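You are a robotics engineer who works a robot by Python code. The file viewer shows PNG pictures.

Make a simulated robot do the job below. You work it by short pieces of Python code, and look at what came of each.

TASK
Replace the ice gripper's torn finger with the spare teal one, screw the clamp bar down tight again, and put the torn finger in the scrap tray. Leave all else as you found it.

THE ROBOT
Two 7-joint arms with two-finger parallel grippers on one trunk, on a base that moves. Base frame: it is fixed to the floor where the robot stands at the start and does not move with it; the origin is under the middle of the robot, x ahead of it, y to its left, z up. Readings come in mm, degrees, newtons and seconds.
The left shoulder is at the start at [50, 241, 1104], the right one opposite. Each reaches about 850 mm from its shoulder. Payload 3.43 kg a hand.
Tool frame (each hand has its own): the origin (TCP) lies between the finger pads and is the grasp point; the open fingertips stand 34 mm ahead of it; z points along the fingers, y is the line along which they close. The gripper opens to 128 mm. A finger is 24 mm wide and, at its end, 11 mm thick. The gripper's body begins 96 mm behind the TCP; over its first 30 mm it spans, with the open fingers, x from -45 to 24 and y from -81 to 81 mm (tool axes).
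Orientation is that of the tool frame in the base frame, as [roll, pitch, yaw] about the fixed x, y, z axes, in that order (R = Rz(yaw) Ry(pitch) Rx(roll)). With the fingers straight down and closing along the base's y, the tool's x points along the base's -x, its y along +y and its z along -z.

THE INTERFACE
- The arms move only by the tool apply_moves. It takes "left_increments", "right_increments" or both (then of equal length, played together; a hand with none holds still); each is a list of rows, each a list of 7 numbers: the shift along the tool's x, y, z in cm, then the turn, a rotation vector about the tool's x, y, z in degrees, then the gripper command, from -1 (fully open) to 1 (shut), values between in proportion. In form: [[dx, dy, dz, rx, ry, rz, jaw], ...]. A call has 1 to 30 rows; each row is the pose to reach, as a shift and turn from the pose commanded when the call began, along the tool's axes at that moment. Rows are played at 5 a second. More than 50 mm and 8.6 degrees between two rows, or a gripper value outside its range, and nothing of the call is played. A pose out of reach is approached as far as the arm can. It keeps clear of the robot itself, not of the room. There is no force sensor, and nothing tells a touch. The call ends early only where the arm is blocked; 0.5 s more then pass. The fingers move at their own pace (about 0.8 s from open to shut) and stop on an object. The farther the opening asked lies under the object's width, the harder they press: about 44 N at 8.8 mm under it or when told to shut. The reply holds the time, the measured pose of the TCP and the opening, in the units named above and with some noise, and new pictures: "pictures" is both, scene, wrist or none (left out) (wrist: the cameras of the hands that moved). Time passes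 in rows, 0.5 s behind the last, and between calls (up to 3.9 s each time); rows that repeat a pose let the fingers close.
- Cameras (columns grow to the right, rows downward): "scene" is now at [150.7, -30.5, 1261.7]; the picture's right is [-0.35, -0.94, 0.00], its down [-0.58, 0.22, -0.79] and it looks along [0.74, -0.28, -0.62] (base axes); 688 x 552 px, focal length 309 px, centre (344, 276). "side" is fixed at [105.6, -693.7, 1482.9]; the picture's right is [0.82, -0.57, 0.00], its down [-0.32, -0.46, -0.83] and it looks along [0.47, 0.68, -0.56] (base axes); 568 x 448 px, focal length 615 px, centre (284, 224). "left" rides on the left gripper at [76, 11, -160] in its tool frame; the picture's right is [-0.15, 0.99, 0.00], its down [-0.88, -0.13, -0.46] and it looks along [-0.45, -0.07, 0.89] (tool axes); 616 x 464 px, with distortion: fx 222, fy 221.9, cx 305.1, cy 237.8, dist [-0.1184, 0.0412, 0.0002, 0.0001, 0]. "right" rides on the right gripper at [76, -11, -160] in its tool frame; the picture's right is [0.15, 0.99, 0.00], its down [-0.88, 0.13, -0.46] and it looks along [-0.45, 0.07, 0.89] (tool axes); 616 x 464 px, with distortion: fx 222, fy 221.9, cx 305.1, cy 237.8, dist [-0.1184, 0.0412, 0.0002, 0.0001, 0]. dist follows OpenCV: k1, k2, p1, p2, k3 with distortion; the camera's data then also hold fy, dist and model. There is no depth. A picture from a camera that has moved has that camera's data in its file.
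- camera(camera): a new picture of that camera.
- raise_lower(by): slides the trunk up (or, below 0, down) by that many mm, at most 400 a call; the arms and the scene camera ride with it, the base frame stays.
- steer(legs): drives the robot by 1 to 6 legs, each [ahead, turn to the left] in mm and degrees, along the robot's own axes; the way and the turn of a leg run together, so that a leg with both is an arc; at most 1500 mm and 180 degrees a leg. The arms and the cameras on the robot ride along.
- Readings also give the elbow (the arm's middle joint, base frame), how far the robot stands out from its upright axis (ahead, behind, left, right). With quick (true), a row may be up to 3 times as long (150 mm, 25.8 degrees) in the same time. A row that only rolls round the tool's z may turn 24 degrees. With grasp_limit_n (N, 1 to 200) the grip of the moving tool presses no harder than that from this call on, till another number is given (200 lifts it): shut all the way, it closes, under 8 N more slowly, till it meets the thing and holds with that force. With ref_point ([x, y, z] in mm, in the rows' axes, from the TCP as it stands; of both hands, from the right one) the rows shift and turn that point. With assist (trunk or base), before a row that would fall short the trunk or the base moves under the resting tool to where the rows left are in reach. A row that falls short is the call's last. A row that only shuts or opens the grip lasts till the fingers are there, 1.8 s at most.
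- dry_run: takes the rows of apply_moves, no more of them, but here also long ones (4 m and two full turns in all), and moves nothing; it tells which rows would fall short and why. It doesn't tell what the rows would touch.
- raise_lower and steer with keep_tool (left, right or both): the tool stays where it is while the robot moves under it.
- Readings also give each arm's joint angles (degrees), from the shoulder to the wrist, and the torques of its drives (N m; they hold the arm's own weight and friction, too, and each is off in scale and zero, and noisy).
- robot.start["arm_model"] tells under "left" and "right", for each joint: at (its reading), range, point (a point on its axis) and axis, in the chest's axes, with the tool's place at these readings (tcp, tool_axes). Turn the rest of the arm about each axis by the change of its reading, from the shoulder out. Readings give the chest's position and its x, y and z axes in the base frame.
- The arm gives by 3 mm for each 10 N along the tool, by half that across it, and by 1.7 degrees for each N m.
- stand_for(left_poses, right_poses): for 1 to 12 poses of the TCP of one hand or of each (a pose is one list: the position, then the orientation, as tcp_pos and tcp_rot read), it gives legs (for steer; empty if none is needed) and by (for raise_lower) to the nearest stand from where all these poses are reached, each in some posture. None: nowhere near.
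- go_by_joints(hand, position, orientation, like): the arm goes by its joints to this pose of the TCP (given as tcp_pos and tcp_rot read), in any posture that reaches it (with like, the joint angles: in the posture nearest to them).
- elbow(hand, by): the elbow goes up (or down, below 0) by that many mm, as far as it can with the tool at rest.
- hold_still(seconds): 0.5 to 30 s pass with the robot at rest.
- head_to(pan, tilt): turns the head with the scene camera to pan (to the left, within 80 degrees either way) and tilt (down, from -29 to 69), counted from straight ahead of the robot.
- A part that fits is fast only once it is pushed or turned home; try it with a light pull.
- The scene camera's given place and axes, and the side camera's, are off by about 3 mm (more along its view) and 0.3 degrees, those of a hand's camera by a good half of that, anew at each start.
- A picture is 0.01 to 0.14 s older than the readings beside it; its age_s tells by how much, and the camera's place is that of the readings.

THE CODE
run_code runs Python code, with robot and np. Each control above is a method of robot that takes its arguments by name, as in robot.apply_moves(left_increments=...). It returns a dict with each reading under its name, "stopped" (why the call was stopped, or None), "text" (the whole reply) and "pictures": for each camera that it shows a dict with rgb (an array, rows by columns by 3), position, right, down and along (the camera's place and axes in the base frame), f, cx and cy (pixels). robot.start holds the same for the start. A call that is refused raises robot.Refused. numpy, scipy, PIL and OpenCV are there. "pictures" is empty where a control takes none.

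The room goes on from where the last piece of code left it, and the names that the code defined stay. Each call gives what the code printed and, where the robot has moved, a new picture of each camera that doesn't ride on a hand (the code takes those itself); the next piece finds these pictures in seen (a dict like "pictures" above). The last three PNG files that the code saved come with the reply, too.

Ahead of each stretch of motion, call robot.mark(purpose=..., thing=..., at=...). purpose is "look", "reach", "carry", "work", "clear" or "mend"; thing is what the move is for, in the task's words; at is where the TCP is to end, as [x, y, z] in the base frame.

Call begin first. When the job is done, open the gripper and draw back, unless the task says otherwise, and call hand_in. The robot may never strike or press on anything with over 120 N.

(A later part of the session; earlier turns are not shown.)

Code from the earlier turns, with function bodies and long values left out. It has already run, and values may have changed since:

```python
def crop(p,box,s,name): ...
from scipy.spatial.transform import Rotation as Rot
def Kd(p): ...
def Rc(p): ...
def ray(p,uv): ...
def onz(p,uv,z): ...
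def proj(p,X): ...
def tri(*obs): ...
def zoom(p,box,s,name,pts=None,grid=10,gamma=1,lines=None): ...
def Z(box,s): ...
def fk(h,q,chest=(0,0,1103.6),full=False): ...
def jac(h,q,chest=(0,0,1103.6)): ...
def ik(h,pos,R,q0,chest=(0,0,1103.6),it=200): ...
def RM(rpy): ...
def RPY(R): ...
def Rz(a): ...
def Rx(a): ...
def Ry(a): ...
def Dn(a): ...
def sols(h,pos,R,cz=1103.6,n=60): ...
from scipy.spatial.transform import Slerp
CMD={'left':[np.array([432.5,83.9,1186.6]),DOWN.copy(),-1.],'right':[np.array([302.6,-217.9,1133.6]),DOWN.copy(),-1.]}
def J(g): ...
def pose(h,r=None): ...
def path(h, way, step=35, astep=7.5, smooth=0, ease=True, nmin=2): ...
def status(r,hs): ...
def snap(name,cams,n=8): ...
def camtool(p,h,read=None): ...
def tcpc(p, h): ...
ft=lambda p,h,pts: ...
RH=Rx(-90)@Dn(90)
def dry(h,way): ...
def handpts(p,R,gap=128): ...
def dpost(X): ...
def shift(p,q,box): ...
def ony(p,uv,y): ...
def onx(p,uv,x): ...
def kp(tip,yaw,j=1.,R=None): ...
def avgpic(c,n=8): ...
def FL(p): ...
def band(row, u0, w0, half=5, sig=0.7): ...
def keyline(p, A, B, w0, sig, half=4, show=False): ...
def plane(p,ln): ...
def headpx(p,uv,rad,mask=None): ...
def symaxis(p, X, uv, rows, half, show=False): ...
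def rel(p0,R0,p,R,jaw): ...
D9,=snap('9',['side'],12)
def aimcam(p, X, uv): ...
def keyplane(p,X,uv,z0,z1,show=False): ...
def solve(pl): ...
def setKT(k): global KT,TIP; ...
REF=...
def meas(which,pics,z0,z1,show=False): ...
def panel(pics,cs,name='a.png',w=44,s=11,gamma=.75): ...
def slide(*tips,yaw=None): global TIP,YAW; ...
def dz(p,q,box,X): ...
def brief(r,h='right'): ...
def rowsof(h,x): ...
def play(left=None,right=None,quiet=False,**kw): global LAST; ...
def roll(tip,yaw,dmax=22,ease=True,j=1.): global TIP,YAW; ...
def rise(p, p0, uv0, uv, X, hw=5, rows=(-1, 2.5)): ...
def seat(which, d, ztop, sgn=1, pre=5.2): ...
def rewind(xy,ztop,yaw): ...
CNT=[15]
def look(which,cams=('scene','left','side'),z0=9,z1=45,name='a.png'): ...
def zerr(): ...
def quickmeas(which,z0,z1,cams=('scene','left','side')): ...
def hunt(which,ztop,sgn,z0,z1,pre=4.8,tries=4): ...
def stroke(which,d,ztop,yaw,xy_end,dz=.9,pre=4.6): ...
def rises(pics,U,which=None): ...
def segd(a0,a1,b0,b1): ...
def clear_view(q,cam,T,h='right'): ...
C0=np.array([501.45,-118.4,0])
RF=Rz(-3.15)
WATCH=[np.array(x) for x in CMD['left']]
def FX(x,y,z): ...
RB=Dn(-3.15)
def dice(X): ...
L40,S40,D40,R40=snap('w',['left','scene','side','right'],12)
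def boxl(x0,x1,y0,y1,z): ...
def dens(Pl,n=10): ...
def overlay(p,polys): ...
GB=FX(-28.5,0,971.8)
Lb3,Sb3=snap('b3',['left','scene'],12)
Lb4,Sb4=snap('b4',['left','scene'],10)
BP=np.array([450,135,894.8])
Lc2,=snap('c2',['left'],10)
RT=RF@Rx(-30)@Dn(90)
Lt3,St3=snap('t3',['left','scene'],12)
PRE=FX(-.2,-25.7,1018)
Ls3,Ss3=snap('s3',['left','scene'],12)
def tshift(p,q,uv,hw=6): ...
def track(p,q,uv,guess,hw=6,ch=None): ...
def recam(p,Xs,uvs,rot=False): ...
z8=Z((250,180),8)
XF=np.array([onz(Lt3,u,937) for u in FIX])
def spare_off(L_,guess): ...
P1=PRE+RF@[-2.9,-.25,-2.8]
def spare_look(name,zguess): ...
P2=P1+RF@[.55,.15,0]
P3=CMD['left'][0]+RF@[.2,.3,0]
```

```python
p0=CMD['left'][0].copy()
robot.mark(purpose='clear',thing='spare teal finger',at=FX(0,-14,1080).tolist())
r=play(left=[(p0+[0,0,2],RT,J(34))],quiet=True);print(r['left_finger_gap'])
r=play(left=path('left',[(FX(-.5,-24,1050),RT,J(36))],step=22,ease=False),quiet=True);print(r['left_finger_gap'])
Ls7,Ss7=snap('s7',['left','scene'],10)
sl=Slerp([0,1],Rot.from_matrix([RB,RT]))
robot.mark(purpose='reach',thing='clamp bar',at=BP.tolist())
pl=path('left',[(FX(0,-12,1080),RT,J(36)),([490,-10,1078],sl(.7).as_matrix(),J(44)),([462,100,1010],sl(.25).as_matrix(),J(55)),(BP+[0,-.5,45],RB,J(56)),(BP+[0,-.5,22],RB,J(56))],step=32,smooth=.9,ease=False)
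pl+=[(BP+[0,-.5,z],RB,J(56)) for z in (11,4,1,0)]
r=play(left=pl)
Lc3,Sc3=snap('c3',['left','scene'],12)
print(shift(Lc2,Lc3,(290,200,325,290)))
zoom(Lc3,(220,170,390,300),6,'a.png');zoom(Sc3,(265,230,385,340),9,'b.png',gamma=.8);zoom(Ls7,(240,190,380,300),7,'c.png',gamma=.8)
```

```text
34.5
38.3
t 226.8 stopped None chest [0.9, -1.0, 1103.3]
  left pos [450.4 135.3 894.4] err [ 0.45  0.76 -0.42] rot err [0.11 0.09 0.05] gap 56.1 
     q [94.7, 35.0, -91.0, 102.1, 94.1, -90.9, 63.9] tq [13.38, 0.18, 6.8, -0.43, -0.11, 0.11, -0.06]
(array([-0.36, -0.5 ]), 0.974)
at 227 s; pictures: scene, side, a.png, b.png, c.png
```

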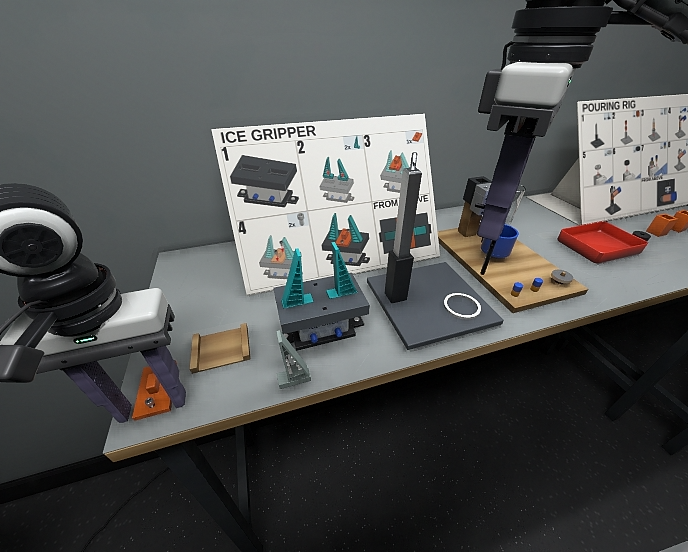

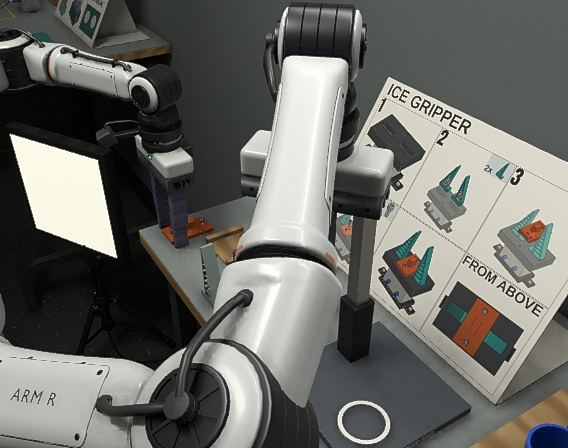

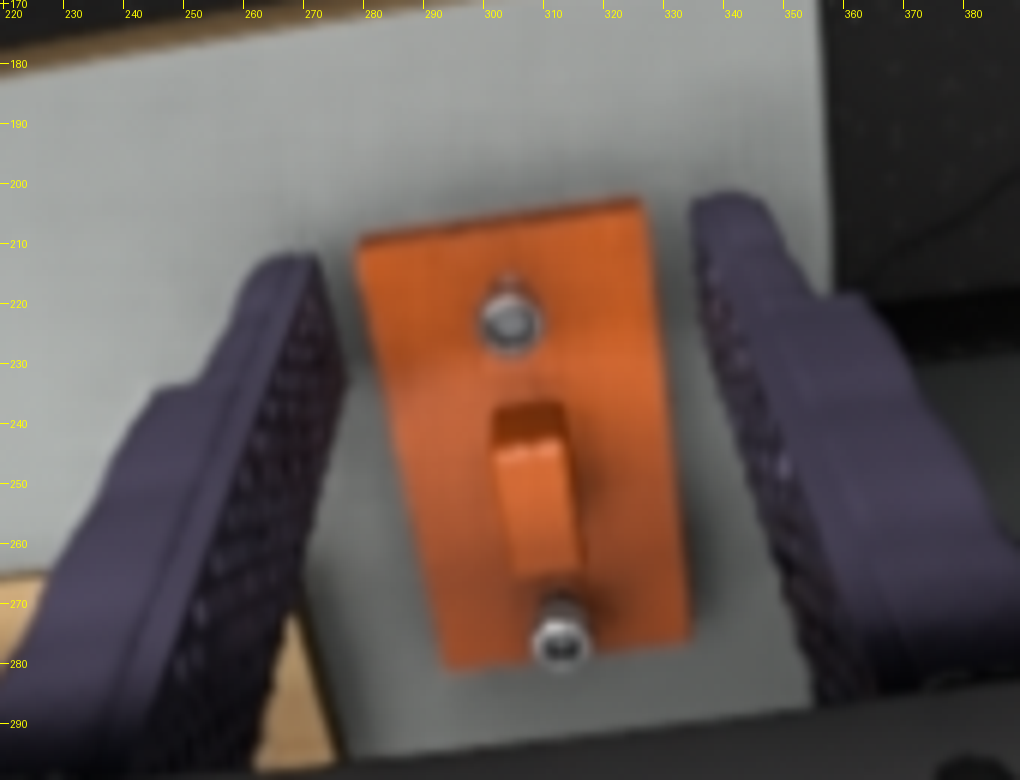

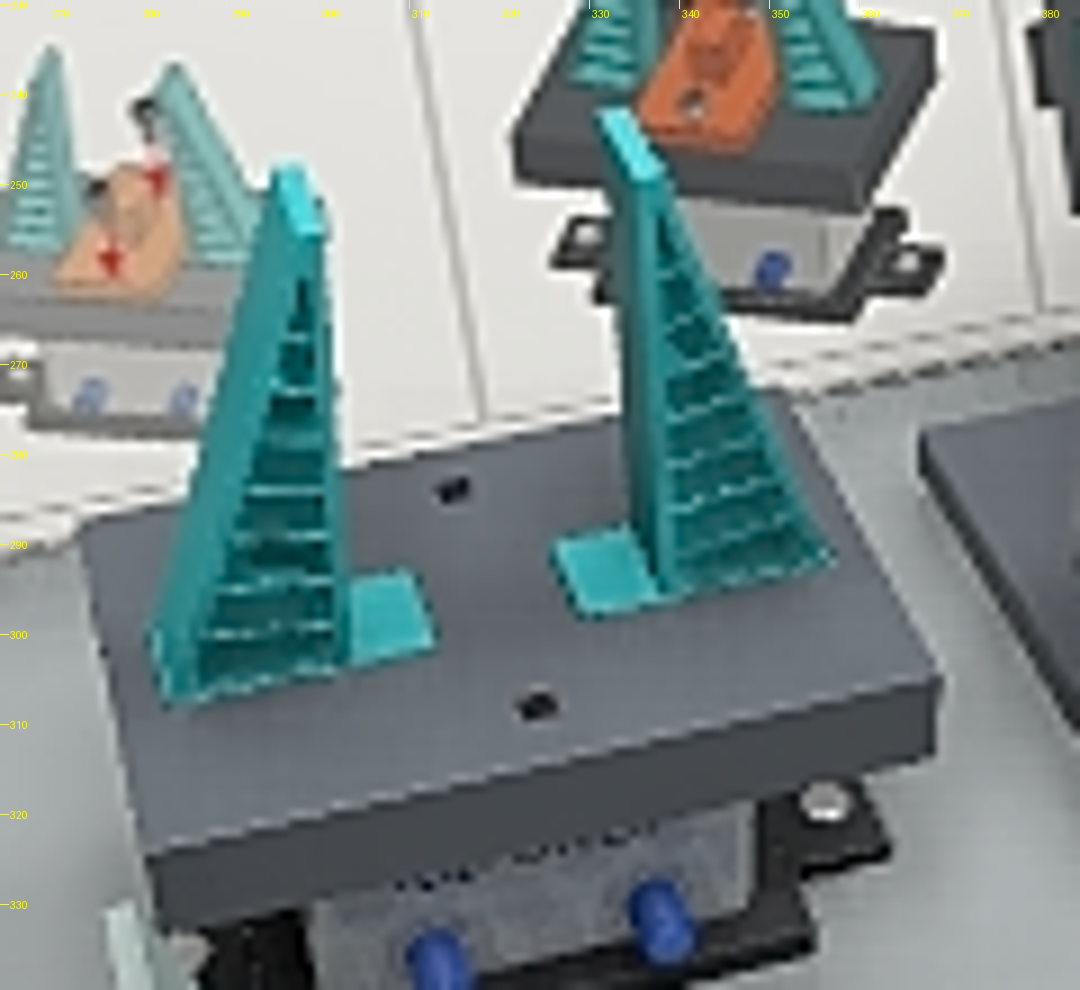

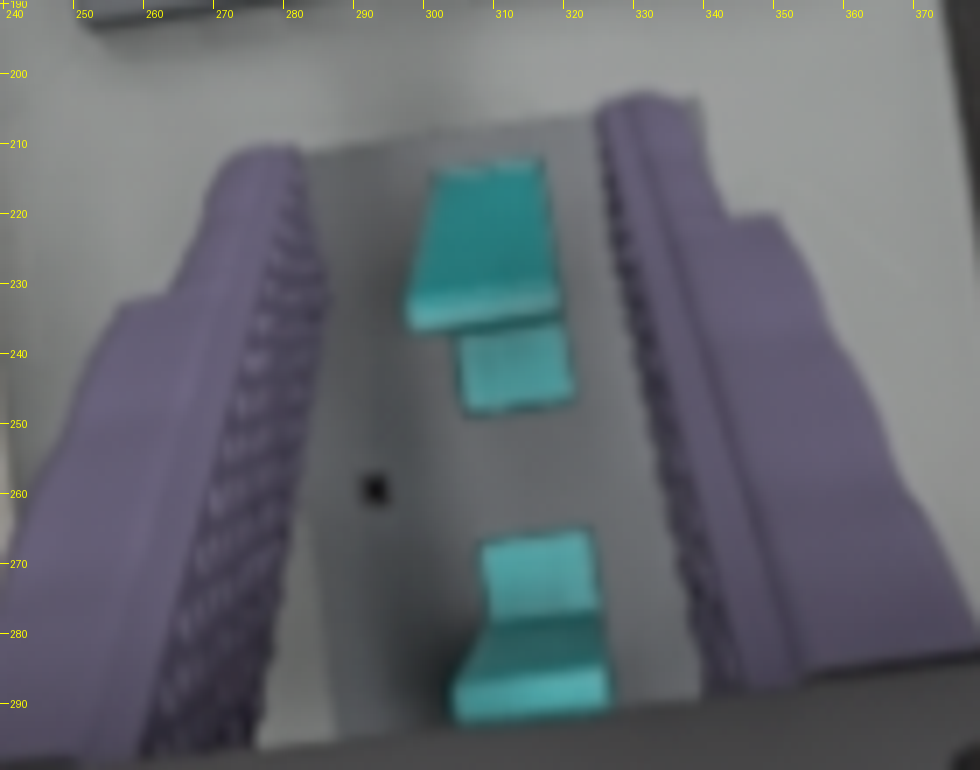

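```python
pb=CMD['left'][0].copy()
r=play(left=[(pb,RB,1.)],grasp_limit_n=30)
EN=FX(-86,0,986)
robot.mark(purpose='carry',thing='clamp bar',at=GB.tolist())
pl=[(pb+[0,0,z],RB,1.) for z in (3,10)]
keep=CMD['left'];CMD['left']=list(pl[-1])
pl+=path('left',[([450,135,985],RB,1),([430,70,1015],RB,1),([412,-30,1015],RB,1),([406,-88,1008],RB,1),(FX(-92,0,994),RB,1),(EN,RB,1)],step=32,smooth=.7)
CMD['left']=keep
r=play(left=pl)
Lb5,Sb5=snap('b5',['left','scene'],12)
zoom(Lb5,(220,170,390,310),6,'a.png');zoom(Sb5,(265,230,385,340),9,'b.png',gamma=.8)
print(shift(Lb4,Lb5,(290,200,325,285)))
```

```text
t 228.6 stopped None chest [0.8, -1.0, 1103.3]
  left pos [450.4 135.3 894.9] err [0.45 0.76 0.08] rot err [0.01 0.1  0.05] gap 43.0 
     q [94.7, 35.1, -91.0, 102.1, 94.1, -90.9, 63.9] tq [13.42, -0.77, 6.67, -0.26, -0.1, 0.04, -0.09]
t 232.1 stopped None chest [0.9, -1.0, 1103.3]
  left pos [ 416.3 -116.   985.8] err [ 0.74 -2.35 -0.22] rot err [0.01 0.2  0.05] gap 43.0 
     q [105.3, -8.8, -86.7, 69.3, 103.9, -96.2, 76.1] tq [14.25, 2.39, 6.0, -0.69, -0.23, 0.1, 0.0]
Traceback (most recent call last):
  File "code76", line 13, in <module>
    print(shift(Lb4,Lb5,(290,200,325,285)))
          ~~~~~^^^^^^^^^^^^^^^^^^^^^^^^^^^
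  File "code23", line 6, in shift
    cc,M=cv2.findTransformECC(A,B,M,cv2.MOTION_TRANSLATION,(3,100,1e-6),None,1)
         ~~~~~~~~~~~~~~~~~~~~^^^^^^^^^^^^^^^^^^^^^^^^^^^^^^^^^^^^^^^^^^^^^^^^^^
cv2.error: OpenCV(4.12.0) /io/opencv/modules/video/src/ecc.cpp:589: error: (-7:Iterations do not converge) The algorithm stopped before its convergence. The correlation is going to be minimized. Images may be uncorrelated or non-overlapped in function 'findTransformECC'
at 232 s; pictures: scene, side, a.png, b.png
```

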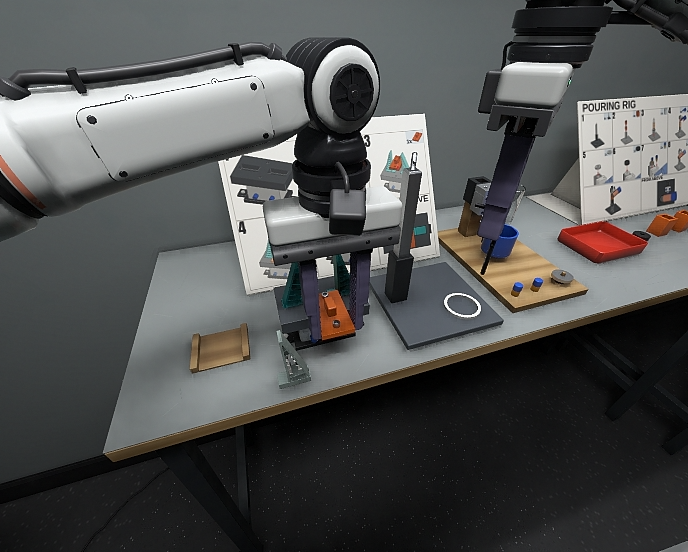

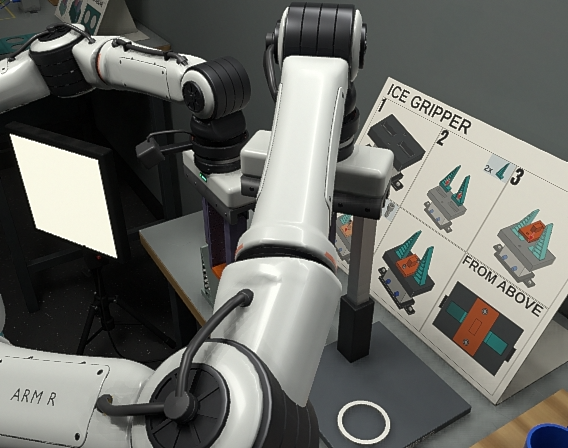

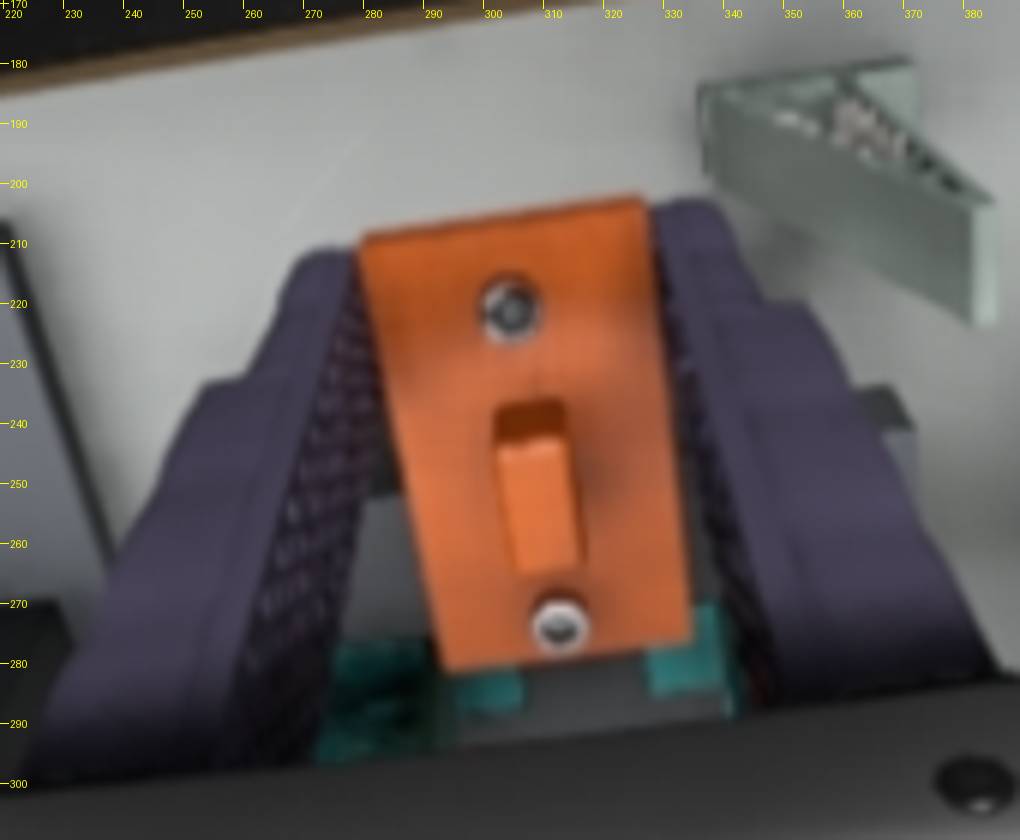

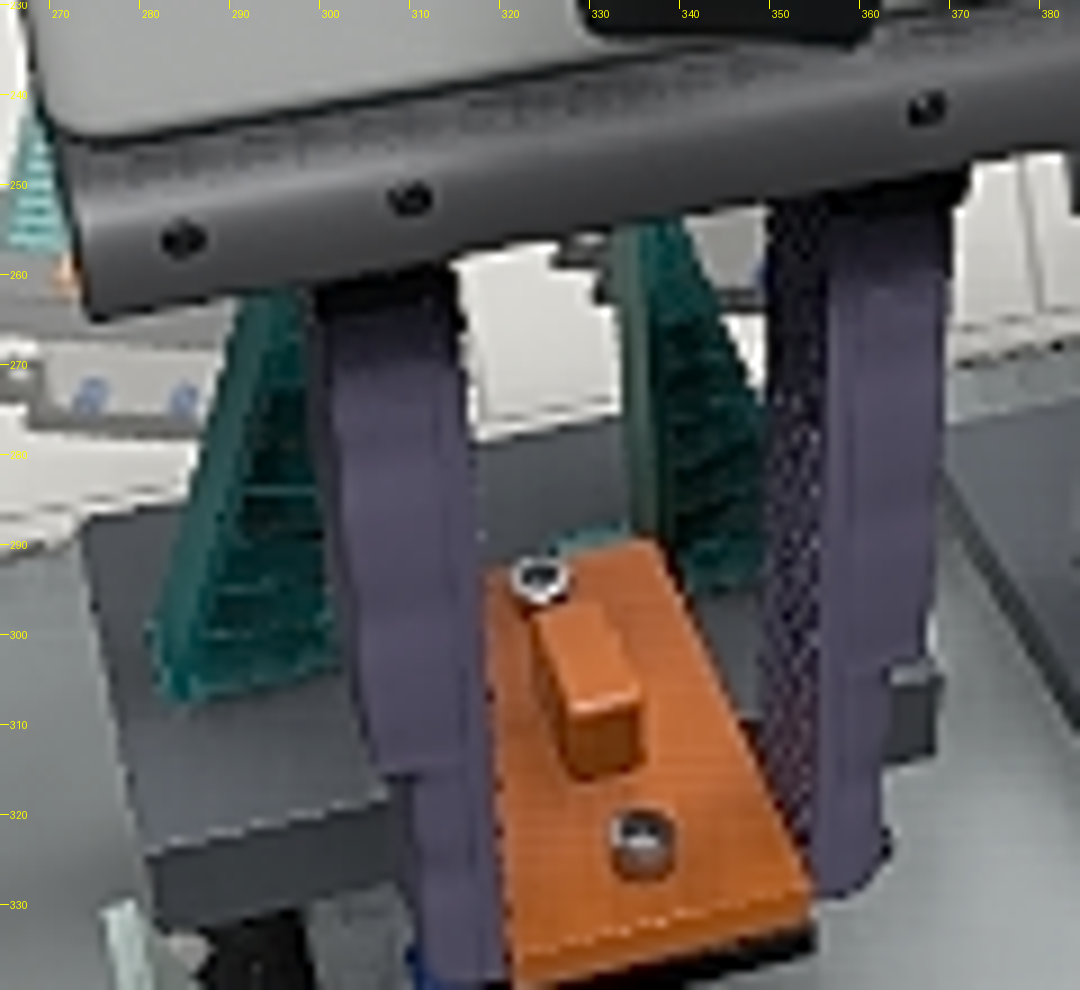

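```python
z6=Z((220,170),6)
lc_=lambda X:(RF.T@(X-C0))
zt=945+(CMD['left'][0][2]-971.8)
toes=[lc_(onz(Lb5,z6(*u),937)) for u in ((523,706),(650,694))];bar=[lc_(onz(Lb5,z6(*u),zt)) for u in ((444,672),(693,639),(361,240),(647,203))]
print(toes,bar);print('y off',(bar[0][1]+bar[1][1])/2-(toes[0][1]+toes[1][1])/2)
s9=Z((265,230),9)
q=aimcam(Sb5,FX(-41.5,66.5,937),s9(146,858));q0=aimcam(Sb3,FX(-41.5,66.5,937),track(Sb5,Sb3,s9(146,858),s9(146,850),4)[0])
print('scene far screw',lc_(onz(q,s9(541,578),zt+6)),'near',lc_(onz(q,s9(640,831),zt+6)))
s13=Z((285,265),13)
print('before',lc_(onz(q0,s13(385,133),955.2)),lc_(onz(q0,s13(505,435),955.2)))
```

```text
[array([ 11.69, -13.58, 937.  ]), array([ 12.39,  11.85, 937.  ])] [array([-16.14, -23.78, 959.22]), array([-16.93,  20.17, 959.22]), array([-96.87, -22.49, 959.22]), array([-96.45,  20.04, 959.22])]
y off -0.9447938826872226
scene far screw [-27.25  -2.5  965.22] near [-85.01  -2.43 965.22]
before [ 31.35   0.17 955.2 ] [-26.58  -0.36 955.2 ]
at 232 s; pictures: none, as the robot has not moved
```

```python
PB=FX(-28.5,1.0,978.3)
pl=[(FX(x,y,z),RB,1.) for x,y,z in ((-84,1.5,985.5),(-77,1.5,984),(-67,1.3,982.5),(-55,1.1,981),(-44,1,980),(-35,1,979),(-30.3,1,978.5))]+[(PB,RB,1.)]
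r=play(left=pl)
FB=[z6(96,262),z6(934,150),z6(408,166),z6(613,137),z6(880,345)];ZB=[937,937,882,882,937]
FB=[z6(94,262),z6(932,152),z6(880,345)]
XB=np.array([onz(Lb3,u,937) for u in FB])
BARF=[z6(361,238),z6(647,203),z6(445,674),z6(693,641),z6(525,445)];BARZ=[945,945,945,945,961]
def bar_look(name,zguess):
    L_,S_=snap(name,['left','scene'],12)
    q0=dict(Lb3);q0['position']=Lb3['position']+[0,0,zguess]
    tr=[track(Lb3,L_,u,g,hw) for u,g,hw in zip(FB,proj(q0,XB),(6,6,3))];print([(t[0].round(2),round(t[1],2)) for t in tr])
    q,t,f=recam(L_,XB,np.array([t[0] for t in tr]),True);h=q['position'][2]-Lb3['position'][2];print('cam',RF.T@(q['position']-Lb3['position']),t,f)
    O=[]
    for u,z in zip(BARF,BARZ):
        tu,e=track(Lb3,L_,u,u,4,ch=(1,0,-1));O.append(RF.T@(onz(q,tu,z+h)-onz(Lb3,u,z)));print('  ',O[-1],tu-u,round(e,2))
    zoom(L_,(220,170,390,300),6,'a.png');zoom(S_,(285,260,365,325),13,'b.png',gamma=.8)
    return np.array(O),L_,S_
O,Lb6,Sb6=bar_look('b6',7)
```

```text
t 234.1 stopped None chest [1.0, -1.0, 1103.2]
  left pos [ 473.2 -117.2  976.4] err [ 0.17 -1.39 -1.92] rot err [-0.11 -0.19  0.05] gap 43.1 
     q [103.3, -13.3, -87.8, 52.9, 100.8, -96.9, 64.0] tq [15.79, 2.51, 5.88, -1.13, -0.14, 0.18, -0.04]
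[(array([236.48, 211.5 ]), np.float64(0.08)), (array([372.95, 193.  ]), np.float64(0.06)), (array([364.21, 224.68]), np.float64(0.71))]
cam [-0.53  1.03  5.32] [-0.37  1.56 -0.88 -0.08] [-0.03 -0.06 -0.22  0.09  0.27 -0.04 -0.  ]
   [-0.72  0.84  5.32] [ 0.31 -0.7 ] 0.03
   [-0.9   0.36  5.32] [-0.24 -0.96] 0.04
   [-1.45  0.6   5.32] [ 0.2  -1.22] 0.02
   [-1.34  0.15  5.32] [-0.17 -1.18] 0.02
   [-0.32 -0.23  5.32] [-0.74 -0.21] 0.17
at 234 s; pictures: scene, side, a.png, b.png
```

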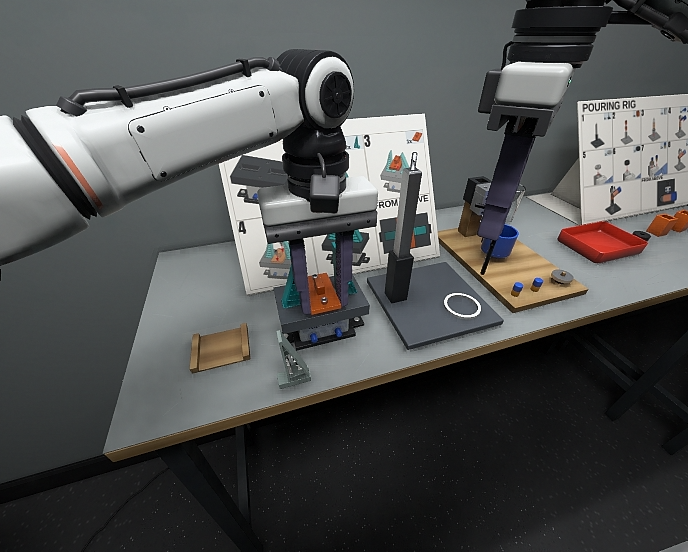

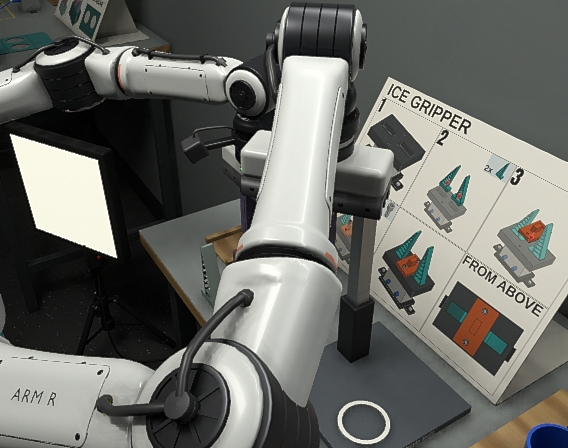

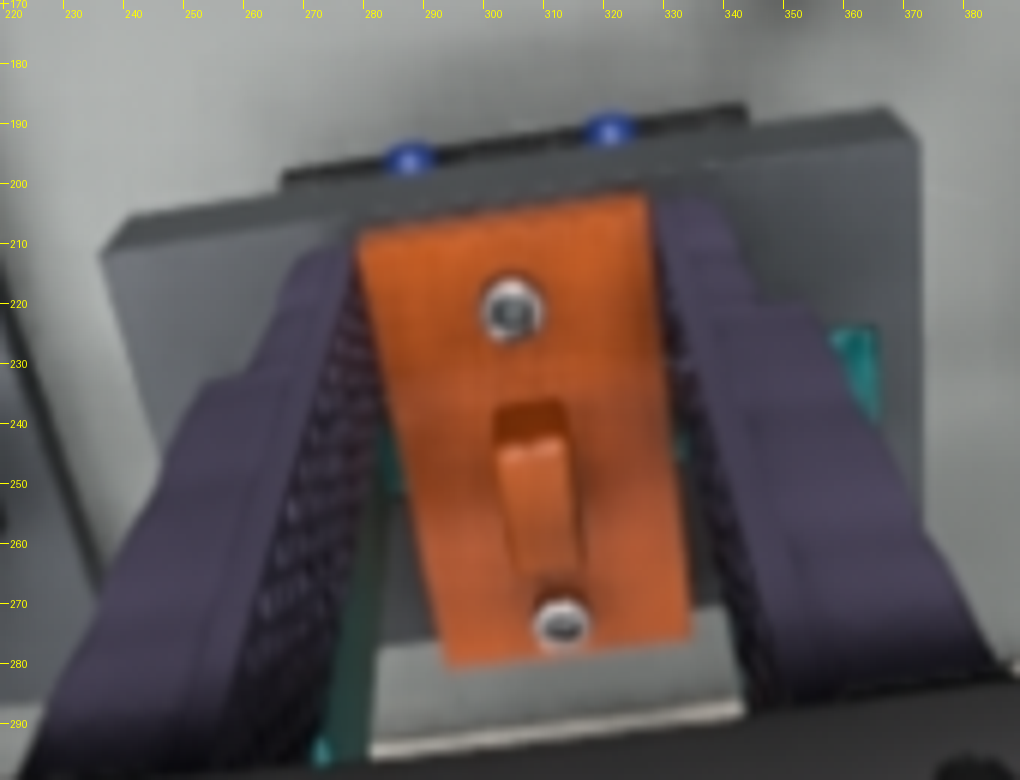

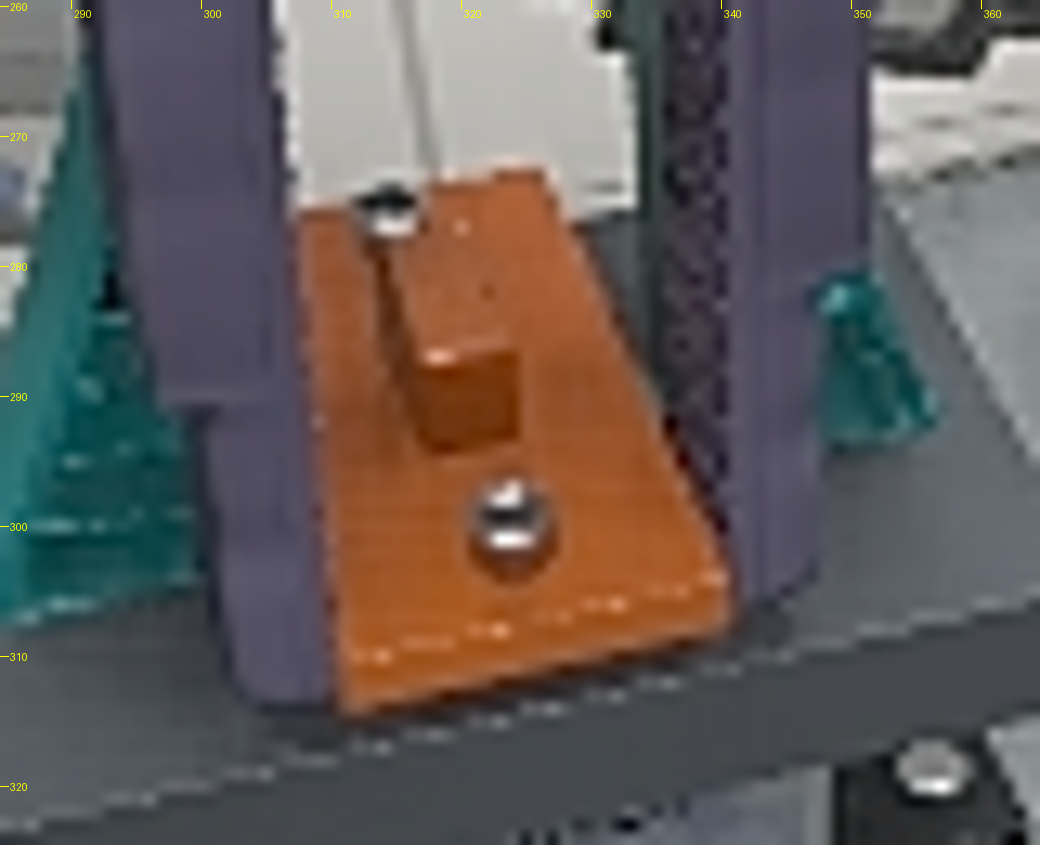

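```python
def scene_cam(S_):
    # scene camera tied to the plate's corners as in Sb3
    U0=[(281.0,323.6),(369.2,303.6)];X0=np.array([onz(SB3,u,937) for u in U0]);q=dict(S_)
    for k in ('right','down','along'):q[k]=SB3[k]
    g=proj(q,X0);tr=np.array([track(Sb3,S_,u,g_,5)[0] for u,g_ in zip(U0,g)]);dd=(tr-g).mean(0)
    return aimcam(q,FX(0,0,945),proj(q,FX(0,0,945))[0]+dd),dd
SB3=aimcam(Sb3,FX(-29,0,955.2),s13(505,435))
def heads(L_,S_,zguess,gl,gs):
    q0=dict(Lb3);q0['position']=Lb3['position']+[0,0,zguess]
    tr=[track(Lb3,L_,u,g,hw)[0] for u,g,hw in zip(FB[:2],proj(q0,XB[:2]),(6,6))]
    q,t,f=recam(L_,XB[:2],np.array(tr),True);qs_,dd=scene_cam(S_);print('scene shift',dd)
    out=[]
    for ul,us,g1,g2 in zip((z6(515,326),z6(565,641)),(s13(505,435),s13(385,133)),gl,gs):
        a1,e1=track(Lb3,L_,ul,g1,5,ch=(1,0,-1));a2,e2=track(Sb3,S_,us,g2,2,ch=(0,.5,.5))
        X0=tri((Lb3,ul),(SB3,us))[0];X1=tri((q,a1),(qs_,a2))[0]
        print(a1-g1,round(e1,2),a2-g2,round(e2,2),'tri',RF.T@(X1-X0),'left only',RF.T@(onz(q,a1,955.2)-onz(Lb3,ul,955.2)),'scene only',RF.T@(onz(qs_,a2,955.2)-onz(SB3,us,955.2)))
    return q,qs_
s13b=Z((285,260),13)
q,qs_=heads(Lb6,Sb6,5.3,(z6(512,311),z6(561,620)),(s13b(510,516),s13b(388,206)))
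for u,g,z in ((s13(543,108),s13b(545,168),945),(s13(728,530),s13b(728,575),945),(s13(428,306),s13b(428,357),961)):
    a2,e=track(Sb3,Sb6,u,g,4,ch=(1,0,-.5));print(round(e,2),[RF.T@(onz(qs_,a2,z+h)-onz(SB3,u,z)) for h in (4,5.3)])
```

```text
scene shift [-0.  -0.3]
[-0.28 -0.2 ] 0.11 [ 0.04 -0.04] 0.48 tri [-0.35 -0.39 -0.28] left only [-0.44 -0.33  0.  ] scene only [-0.64 -0.36  0.  ]
[-0.13 -1.53] 0.49 [0.21 0.27] 0.48 tri [-5.07  0.15  3.88] left only [-2.29 -0.29  0.  ] scene only [-0.14 -0.53  0.  ]
0.44 [array([-2.68,  0.08,  4.  ]), array([-4.31,  0.46,  5.3 ])]
0.16 [array([-0.64,  0.49,  4.  ]), array([-1.94,  0.87,  5.3 ])]
0.26 [array([-0.88,  0.48,  4.  ]), array([-2.38,  0.75,  5.3 ])]
at 234 s; pictures: none, as the robot has not moved
```

```python
P4=CMD['left'][0]+RF@[.45,.05,0]
r=play(left=[(P4+[0,0,z],RB,1.) for z in (-.6,-2,-3.5,-4.8,-5.6)])
O,Lb7,Sb7=bar_look('b7',.5)
q,qs_=heads(Lb7,Sb7,1,(z6(515,323),z6(565,638)),(s13(505,435)+np.array([0,1]),s13(385,133)+np.array([0,1])))
```

```text
t 235.3 stopped None chest [0.7, -1.0, 1103.3]
  left pos [ 473.4 -116.6  974.7] err [-0.13 -0.77  1.98] rot err [-0.03 -0.5   0.15] gap 43.0 
     q [102.9, -13.2, -88.0, 53.3, 100.4, -96.5, 64.2] tq [13.4, 1.83, 5.19, -0.48, -0.17, 0.2, -0.04]
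[(array([235.02, 212.29]), np.float64(0.05)), (array([373.74, 193.64]), np.float64(0.08)), (array([365.02, 225.58]), np.float64(0.64))]
cam [-0.08  1.14  1.61] [-0.41  0.84 -0.49 -0.12] [-0.   -0.04 -0.13 -0.02  0.13  0.06 -0.  ]
   [-0.07  0.98  1.61] [ 0.3  -0.65] 0.03
   [-0.18  0.54  1.61] [-0.22 -0.83] 0.04
   [-0.83  0.76  1.61] [ 0.18 -1.26] 0.02
   [-0.66  0.43  1.61] [-0.09 -1.19] 0.02
   [0.28 0.07 1.61] [-0.6  -0.24] 0.14
scene shift [-0.03 -0.18]
[-0.98 -1.03] 0.08 [0.44 0.25] 0.57 tri [-0.19 -0.36 -0.49] left only [-0.36 -0.19  0.  ] scene only [-0.73 -0.38  0.  ]
[-0.8  -0.87] 0.11 [ 0.34 -0.04] 0.43 tri [ 0.35 -0.42 -0.4 ] left only [ 0.09 -0.33  0.  ] scene only [-0.17 -0.38  0.  ]
at 235 s; pictures: scene, side, a.png, b.png
```

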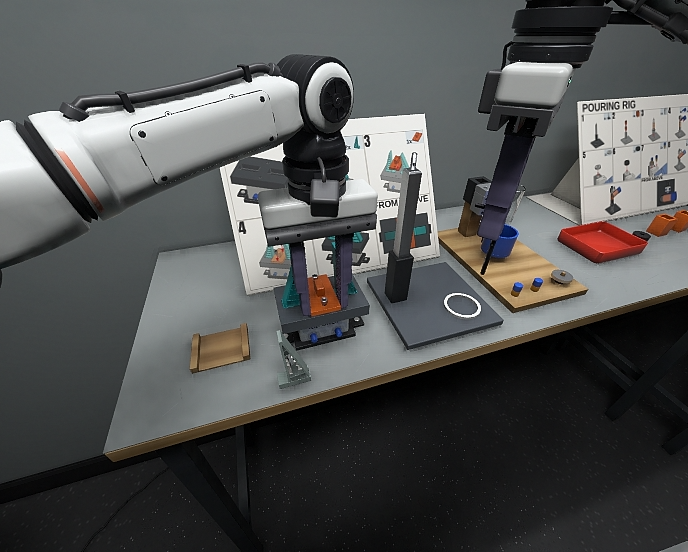

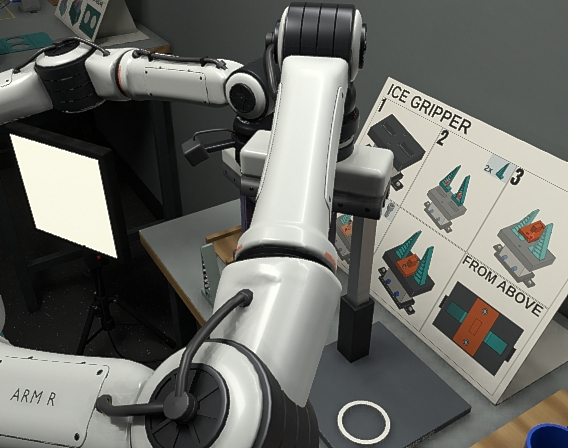

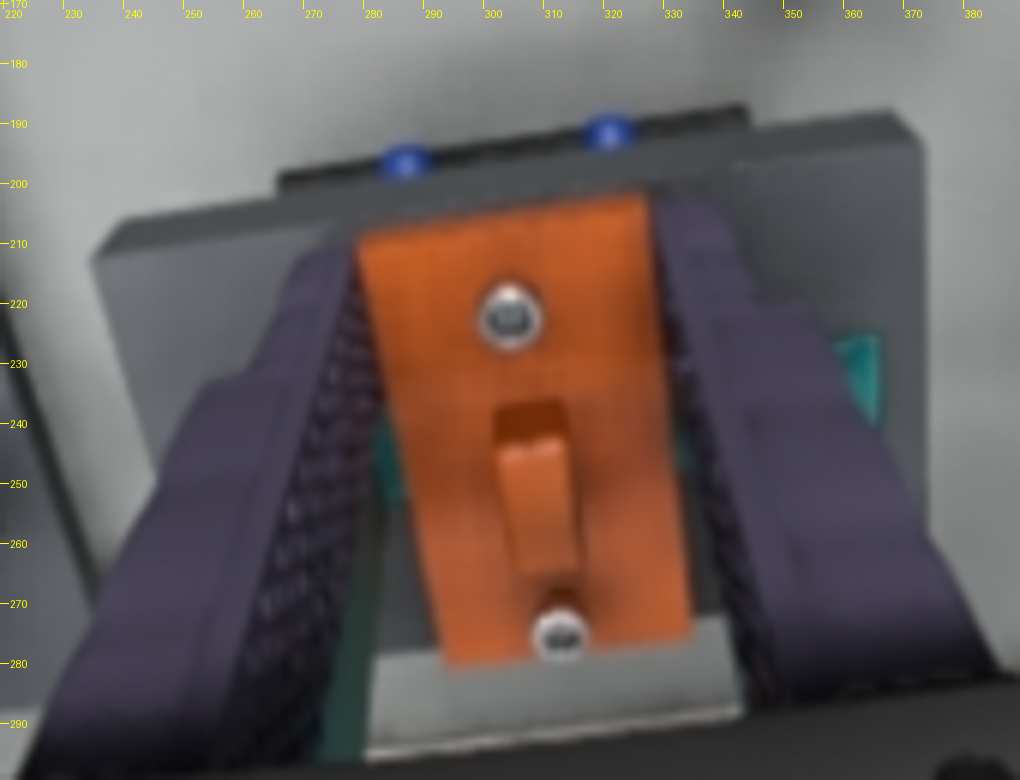

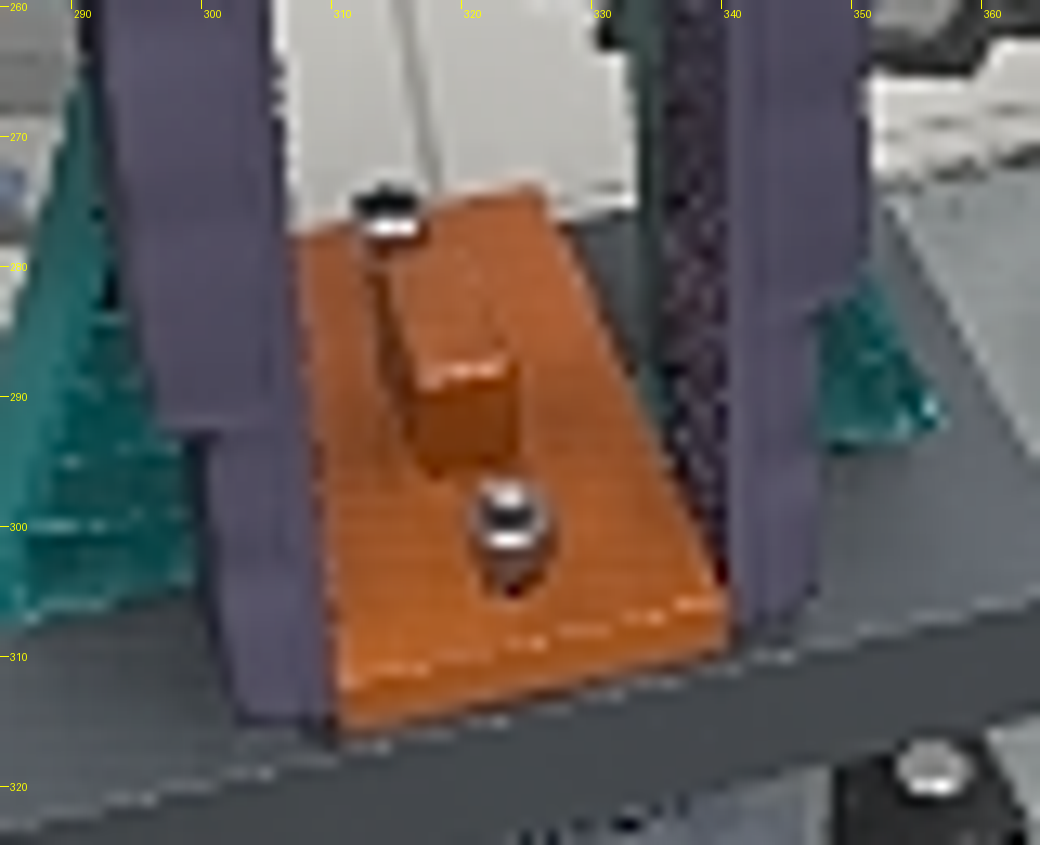

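```python
p0=CMD['left'][0].copy()
robot.mark(purpose='clear',thing='clamp bar',at=WATCH[0].tolist())
r=play(left=[(p0+[0,0,1],RB,J(56))],quiet=True);print(r['left_finger_gap'])
sl=Slerp([0,1],Rot.from_matrix([RH,RB]))
pl=path('left',[(FX(-30,.5,1004),RB,J(58)),([466,-108,1060],RB,J(58)),([466,-50,1072],sl(.75).as_matrix(),J(64)),([480,10,1045],sl(.3).as_matrix(),J(80)),(WATCH[0],RH,J(90))],step=30,smooth=1)
print([round(dice(handpts(p,R,64*(1-j)))) for p,R,j in pl])
r=play(left=pl)
Lw2,Sw2=snap('w2',['left','scene'],12)
zoom(Lw2,(255,215,355,295),11,'a.png',gamma=.75)
zoom(Sw2,(285,240,365,325),11,'b.png',gamma=.8)
print(shift(L40,Lw2,(314,247,345,265)),shift(L40,Lw2,(266,251,345,266)),shift(L40,Lw2,(260,268,348,295)),shift(L40,Lw2,(312,208,350,228)))
```

```text
56.1
[7, 10, 12, 14, 20, 31, 27, 25, 23, 23, 25, 30, 37, 45, 49, 47, 41, 37, 35, 35, 36]
t 241.1 stopped None chest [0.3, 0.9, 1102.9]
  left pos [ 492.7  -35.6 1004. ] err [ 0.7  -0.57  0.98] rot err [-0.09 -0.05  0.2 ] gap 93.3 
     q [55.4, 34.6, -58.1, 91.2, 141.8, -44.7, 104.0] tq [12.86, -0.1, 6.61, 3.19, 0.7, 0.3, -0.04]
(array([-0.5 ,  0.08]), 0.991) (array([-0.46,  0.27]), 0.981) (array([0.11, 0.21]), 0.994) (array([-0.52, -0.26]), 0.979)
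at 241 s; pictures: scene, side, a.png, b.png
```

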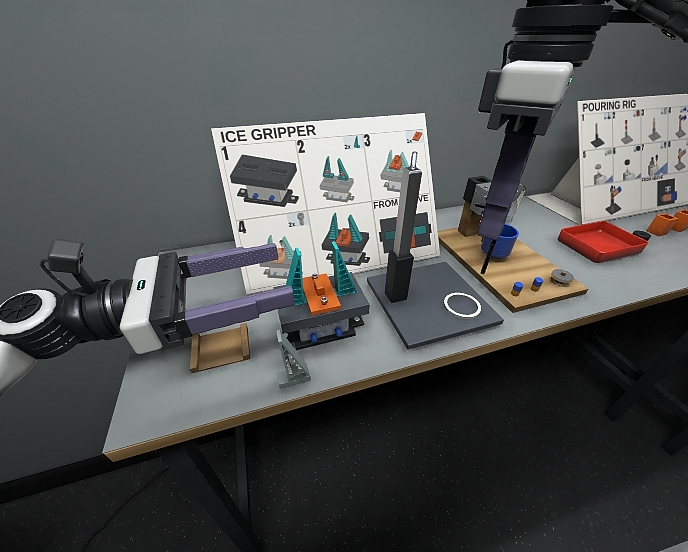

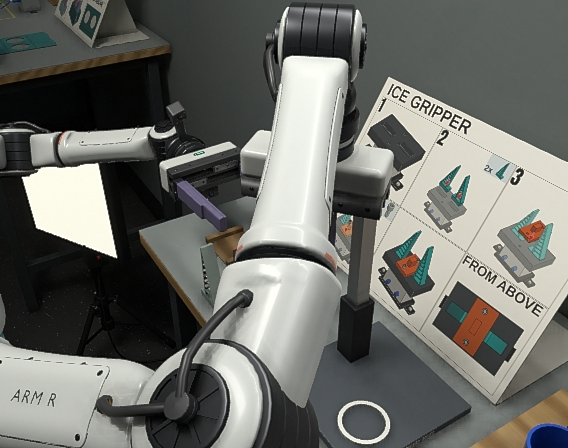

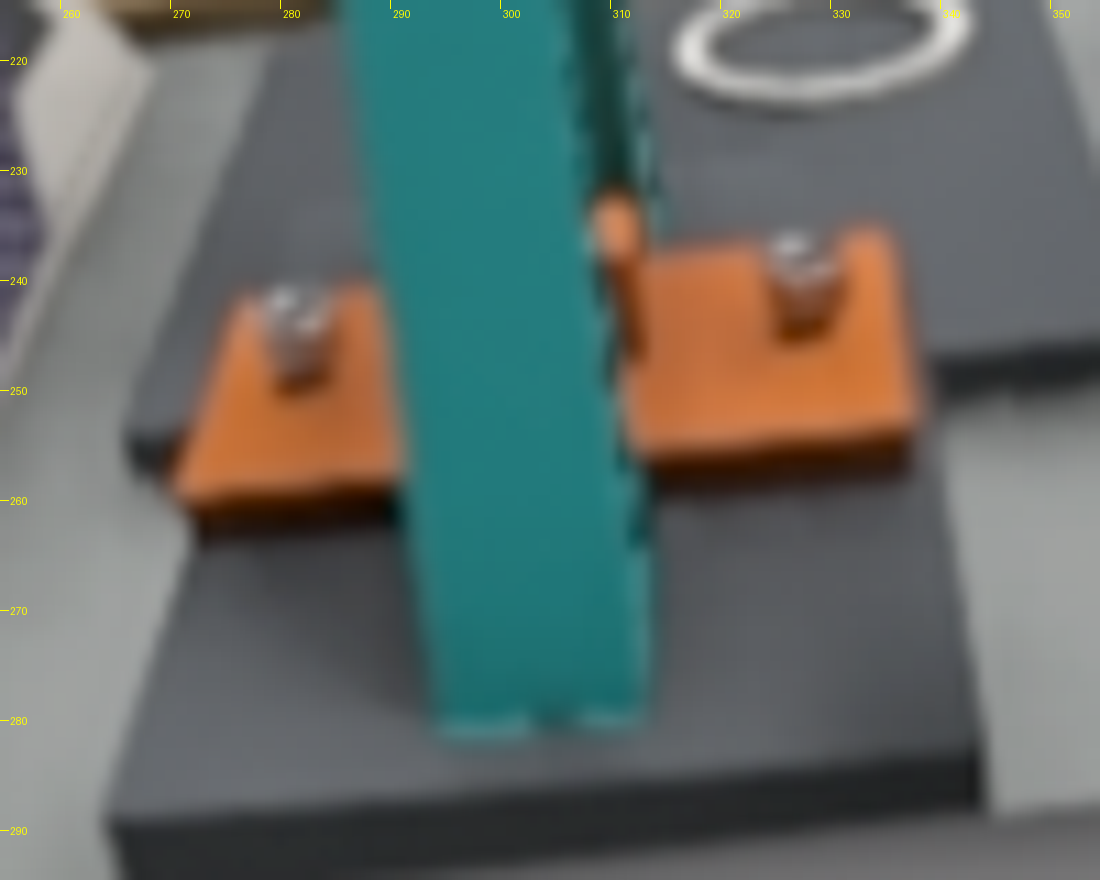

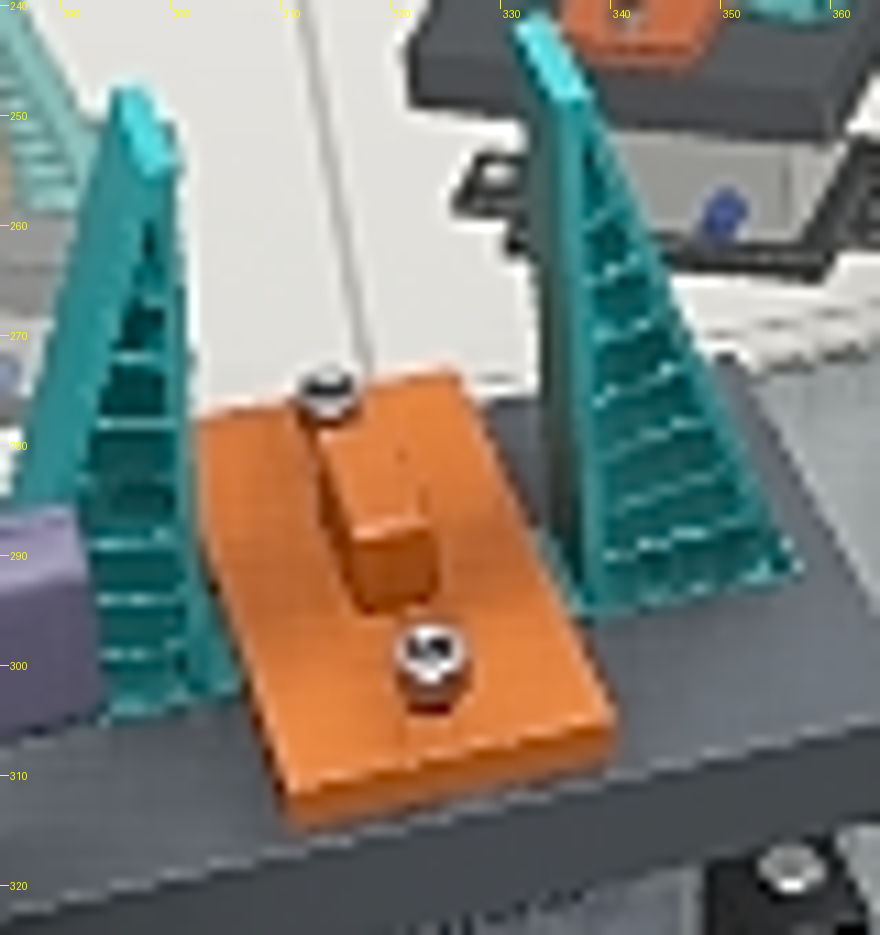

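```python
w11=Z((255,215),11);v11=Z((285,240),11)
def trk(p,q,items):
    for k,u,hw,ch in items:
        t,e=track(p,q,u,np.array(u)+(-.2,0),hw,ch);print('  ',k,(t-u).round(2),round(e,2))
O_=(1,0,-1)
print('left');trk(L40,Lw2,[('plate nl',w11(983,750),5,None),('plate fl',w11(103,815),5,None),('teal foot',w11(435,735),4,(-1,.5,.5)),('teal foot2',w11(645,720),4,(-1,.5,.5)),('bar nl',w11(935,420),4,O_),('bar nr',w11(905,230),4,O_),('bar fl',w11(190,485),4,O_),('bar fr',w11(255,290),3,O_),('near',w11(808,265),5,O_),('far',w11(305,320),4,O_),('post base',w11(125,440),4,None)])
print('scene');trk(S40,Sw2,[('plate nl',(281,324.3),5,None),('plate nr',(369.2,304),5,None),('teal tip',v11(140,120),5,None),('bar nl',v11(290,800),4,O_),('bar nr',v11(618,735),4,O_),('bar fr',v11(460,378),4,O_),('knob',v11(400,535),4,None),('near',v11(430,655),4,O_),('far',v11(328,400),3,None)])
```

```text
left
   plate nl [ 0.2  -0.13] 0.06
   plate fl [0.04 0.66] 0.03
   teal foot [0.12 0.25] 0.05
   teal foot2 [0.39 0.57] 0.06
   bar nl [-1.2   0.06] 0.02
   bar nr [-1.   -0.05] 0.07
   bar fl [-1.53  0.77] 0.02
   bar fr [-1.03  0.11] 0.05
   near [0.04 0.05] 0.09
   far [-0.14  0.47] 0.1
   post base [-0.31  0.16] 0.09
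scene
   plate nl [-0.07 -0.16] 0.17
   plate nr [ 0.02 -0.08] 0.17
   teal tip [-0.08 -0.24] 0.13
   bar nl [-0.22 -0.76] 0.03
   bar nr [-0.24 -0.88] 0.04
   bar fr [-0.57 -0.66] 0.03
   knob [-0.32 -0.74] 0.28
   near [0.32 0.03] 0.15
   far [ 0.05 -0.26] 0.41
at 241 s; pictures: none, as the robot has not moved
```

```python
REF_OLD={k:dict(v) for k,v in REF.items()}
for w_ in ('near','far'):
    for cam,p40,pn,dd,box in (('scene',S40,Sw2,np.array([.15 if w_=='near' else 0.,-.15]),(305,306,345,322)),('left',L40,Lw2,np.array([0.,.2]),(314,247,345,265) if w_=='near' else (266,251,345,266))):
        p0,uv,b0=REF_OLD[w_][cam];s_,cc=shift(p0,p40,b0);REF[w_][cam]=(pn,uv+s_+dd,box);print(w_,cam,uv+s_+dd,cc)
REF['near']['side']=(D9,np.array([261.76,263.2]),(262,290,325,320))
WHICH='near';top=955.2
robot.mark(purpose='carry',thing='hex key',at=kp([472.4,-117,958.5],36)[0].tolist())
pr=path('right',[kp([420,-200,998],36),kp([452,-121,990],36),kp([470,-117,975],36),kp([472.4,-117,958.5],36)],step=28,smooth=.7)
print(min(dpost(handpts(p,R,4)) for p,R,j in pr),[round(dice(np.r_[handpts(p,R,4),[p+R@[-26,0,0]]])) for p,R,j in pr])
r=play(right=pr);TIP=np.array([472.4,-117,958.5]);YAW=36;print(r['right_joint angles'])
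d=look('near',('scene','left'),13,50)
R_,=snap(str(CNT[0]),['right'])
zoom(R_,(280,165,330,215),14,'c.png')
```

```text
near scene [324.2  300.43] 0.955
near left [327.77 241.21] 0.997
far scene [314.88 276.63] 0.958
far left [282.22 245.17] 0.983
52.640455283726844 [162, 139, 116, 96, 78, 58, 41, 34, 28, 14, 13]
t 243.7 stopped None chest [0.3, 0.9, 1102.5]
  right pos [ 478.5 -111.3 1051.6] err [0.6  0.77 0.1 ] rot err [ 0.14 -0.02 -0.1 ] gap 4.2 
     q [113.3, 25.1, -89.8, 82.8, -70.0, 102.3, -156.1] tq [13.91, 0.32, 6.05, -1.57, -0.02, 0.04, 0.03]
[113.3, 25.1, -89.8, 82.8, -70.0, 102.3, -156.1]
offset [0.53 1.34] tilt [-0.5  -0.55] resid [-0. -0.] {'scene': array([323.97, 300.36]), 'left': array([327.71, 241.25])}
rise {'scene': array([4.3 , 0.94]), 'left': array([11.95,  0.52])}
at 244 s; pictures: scene, side, a.png, c.png
```

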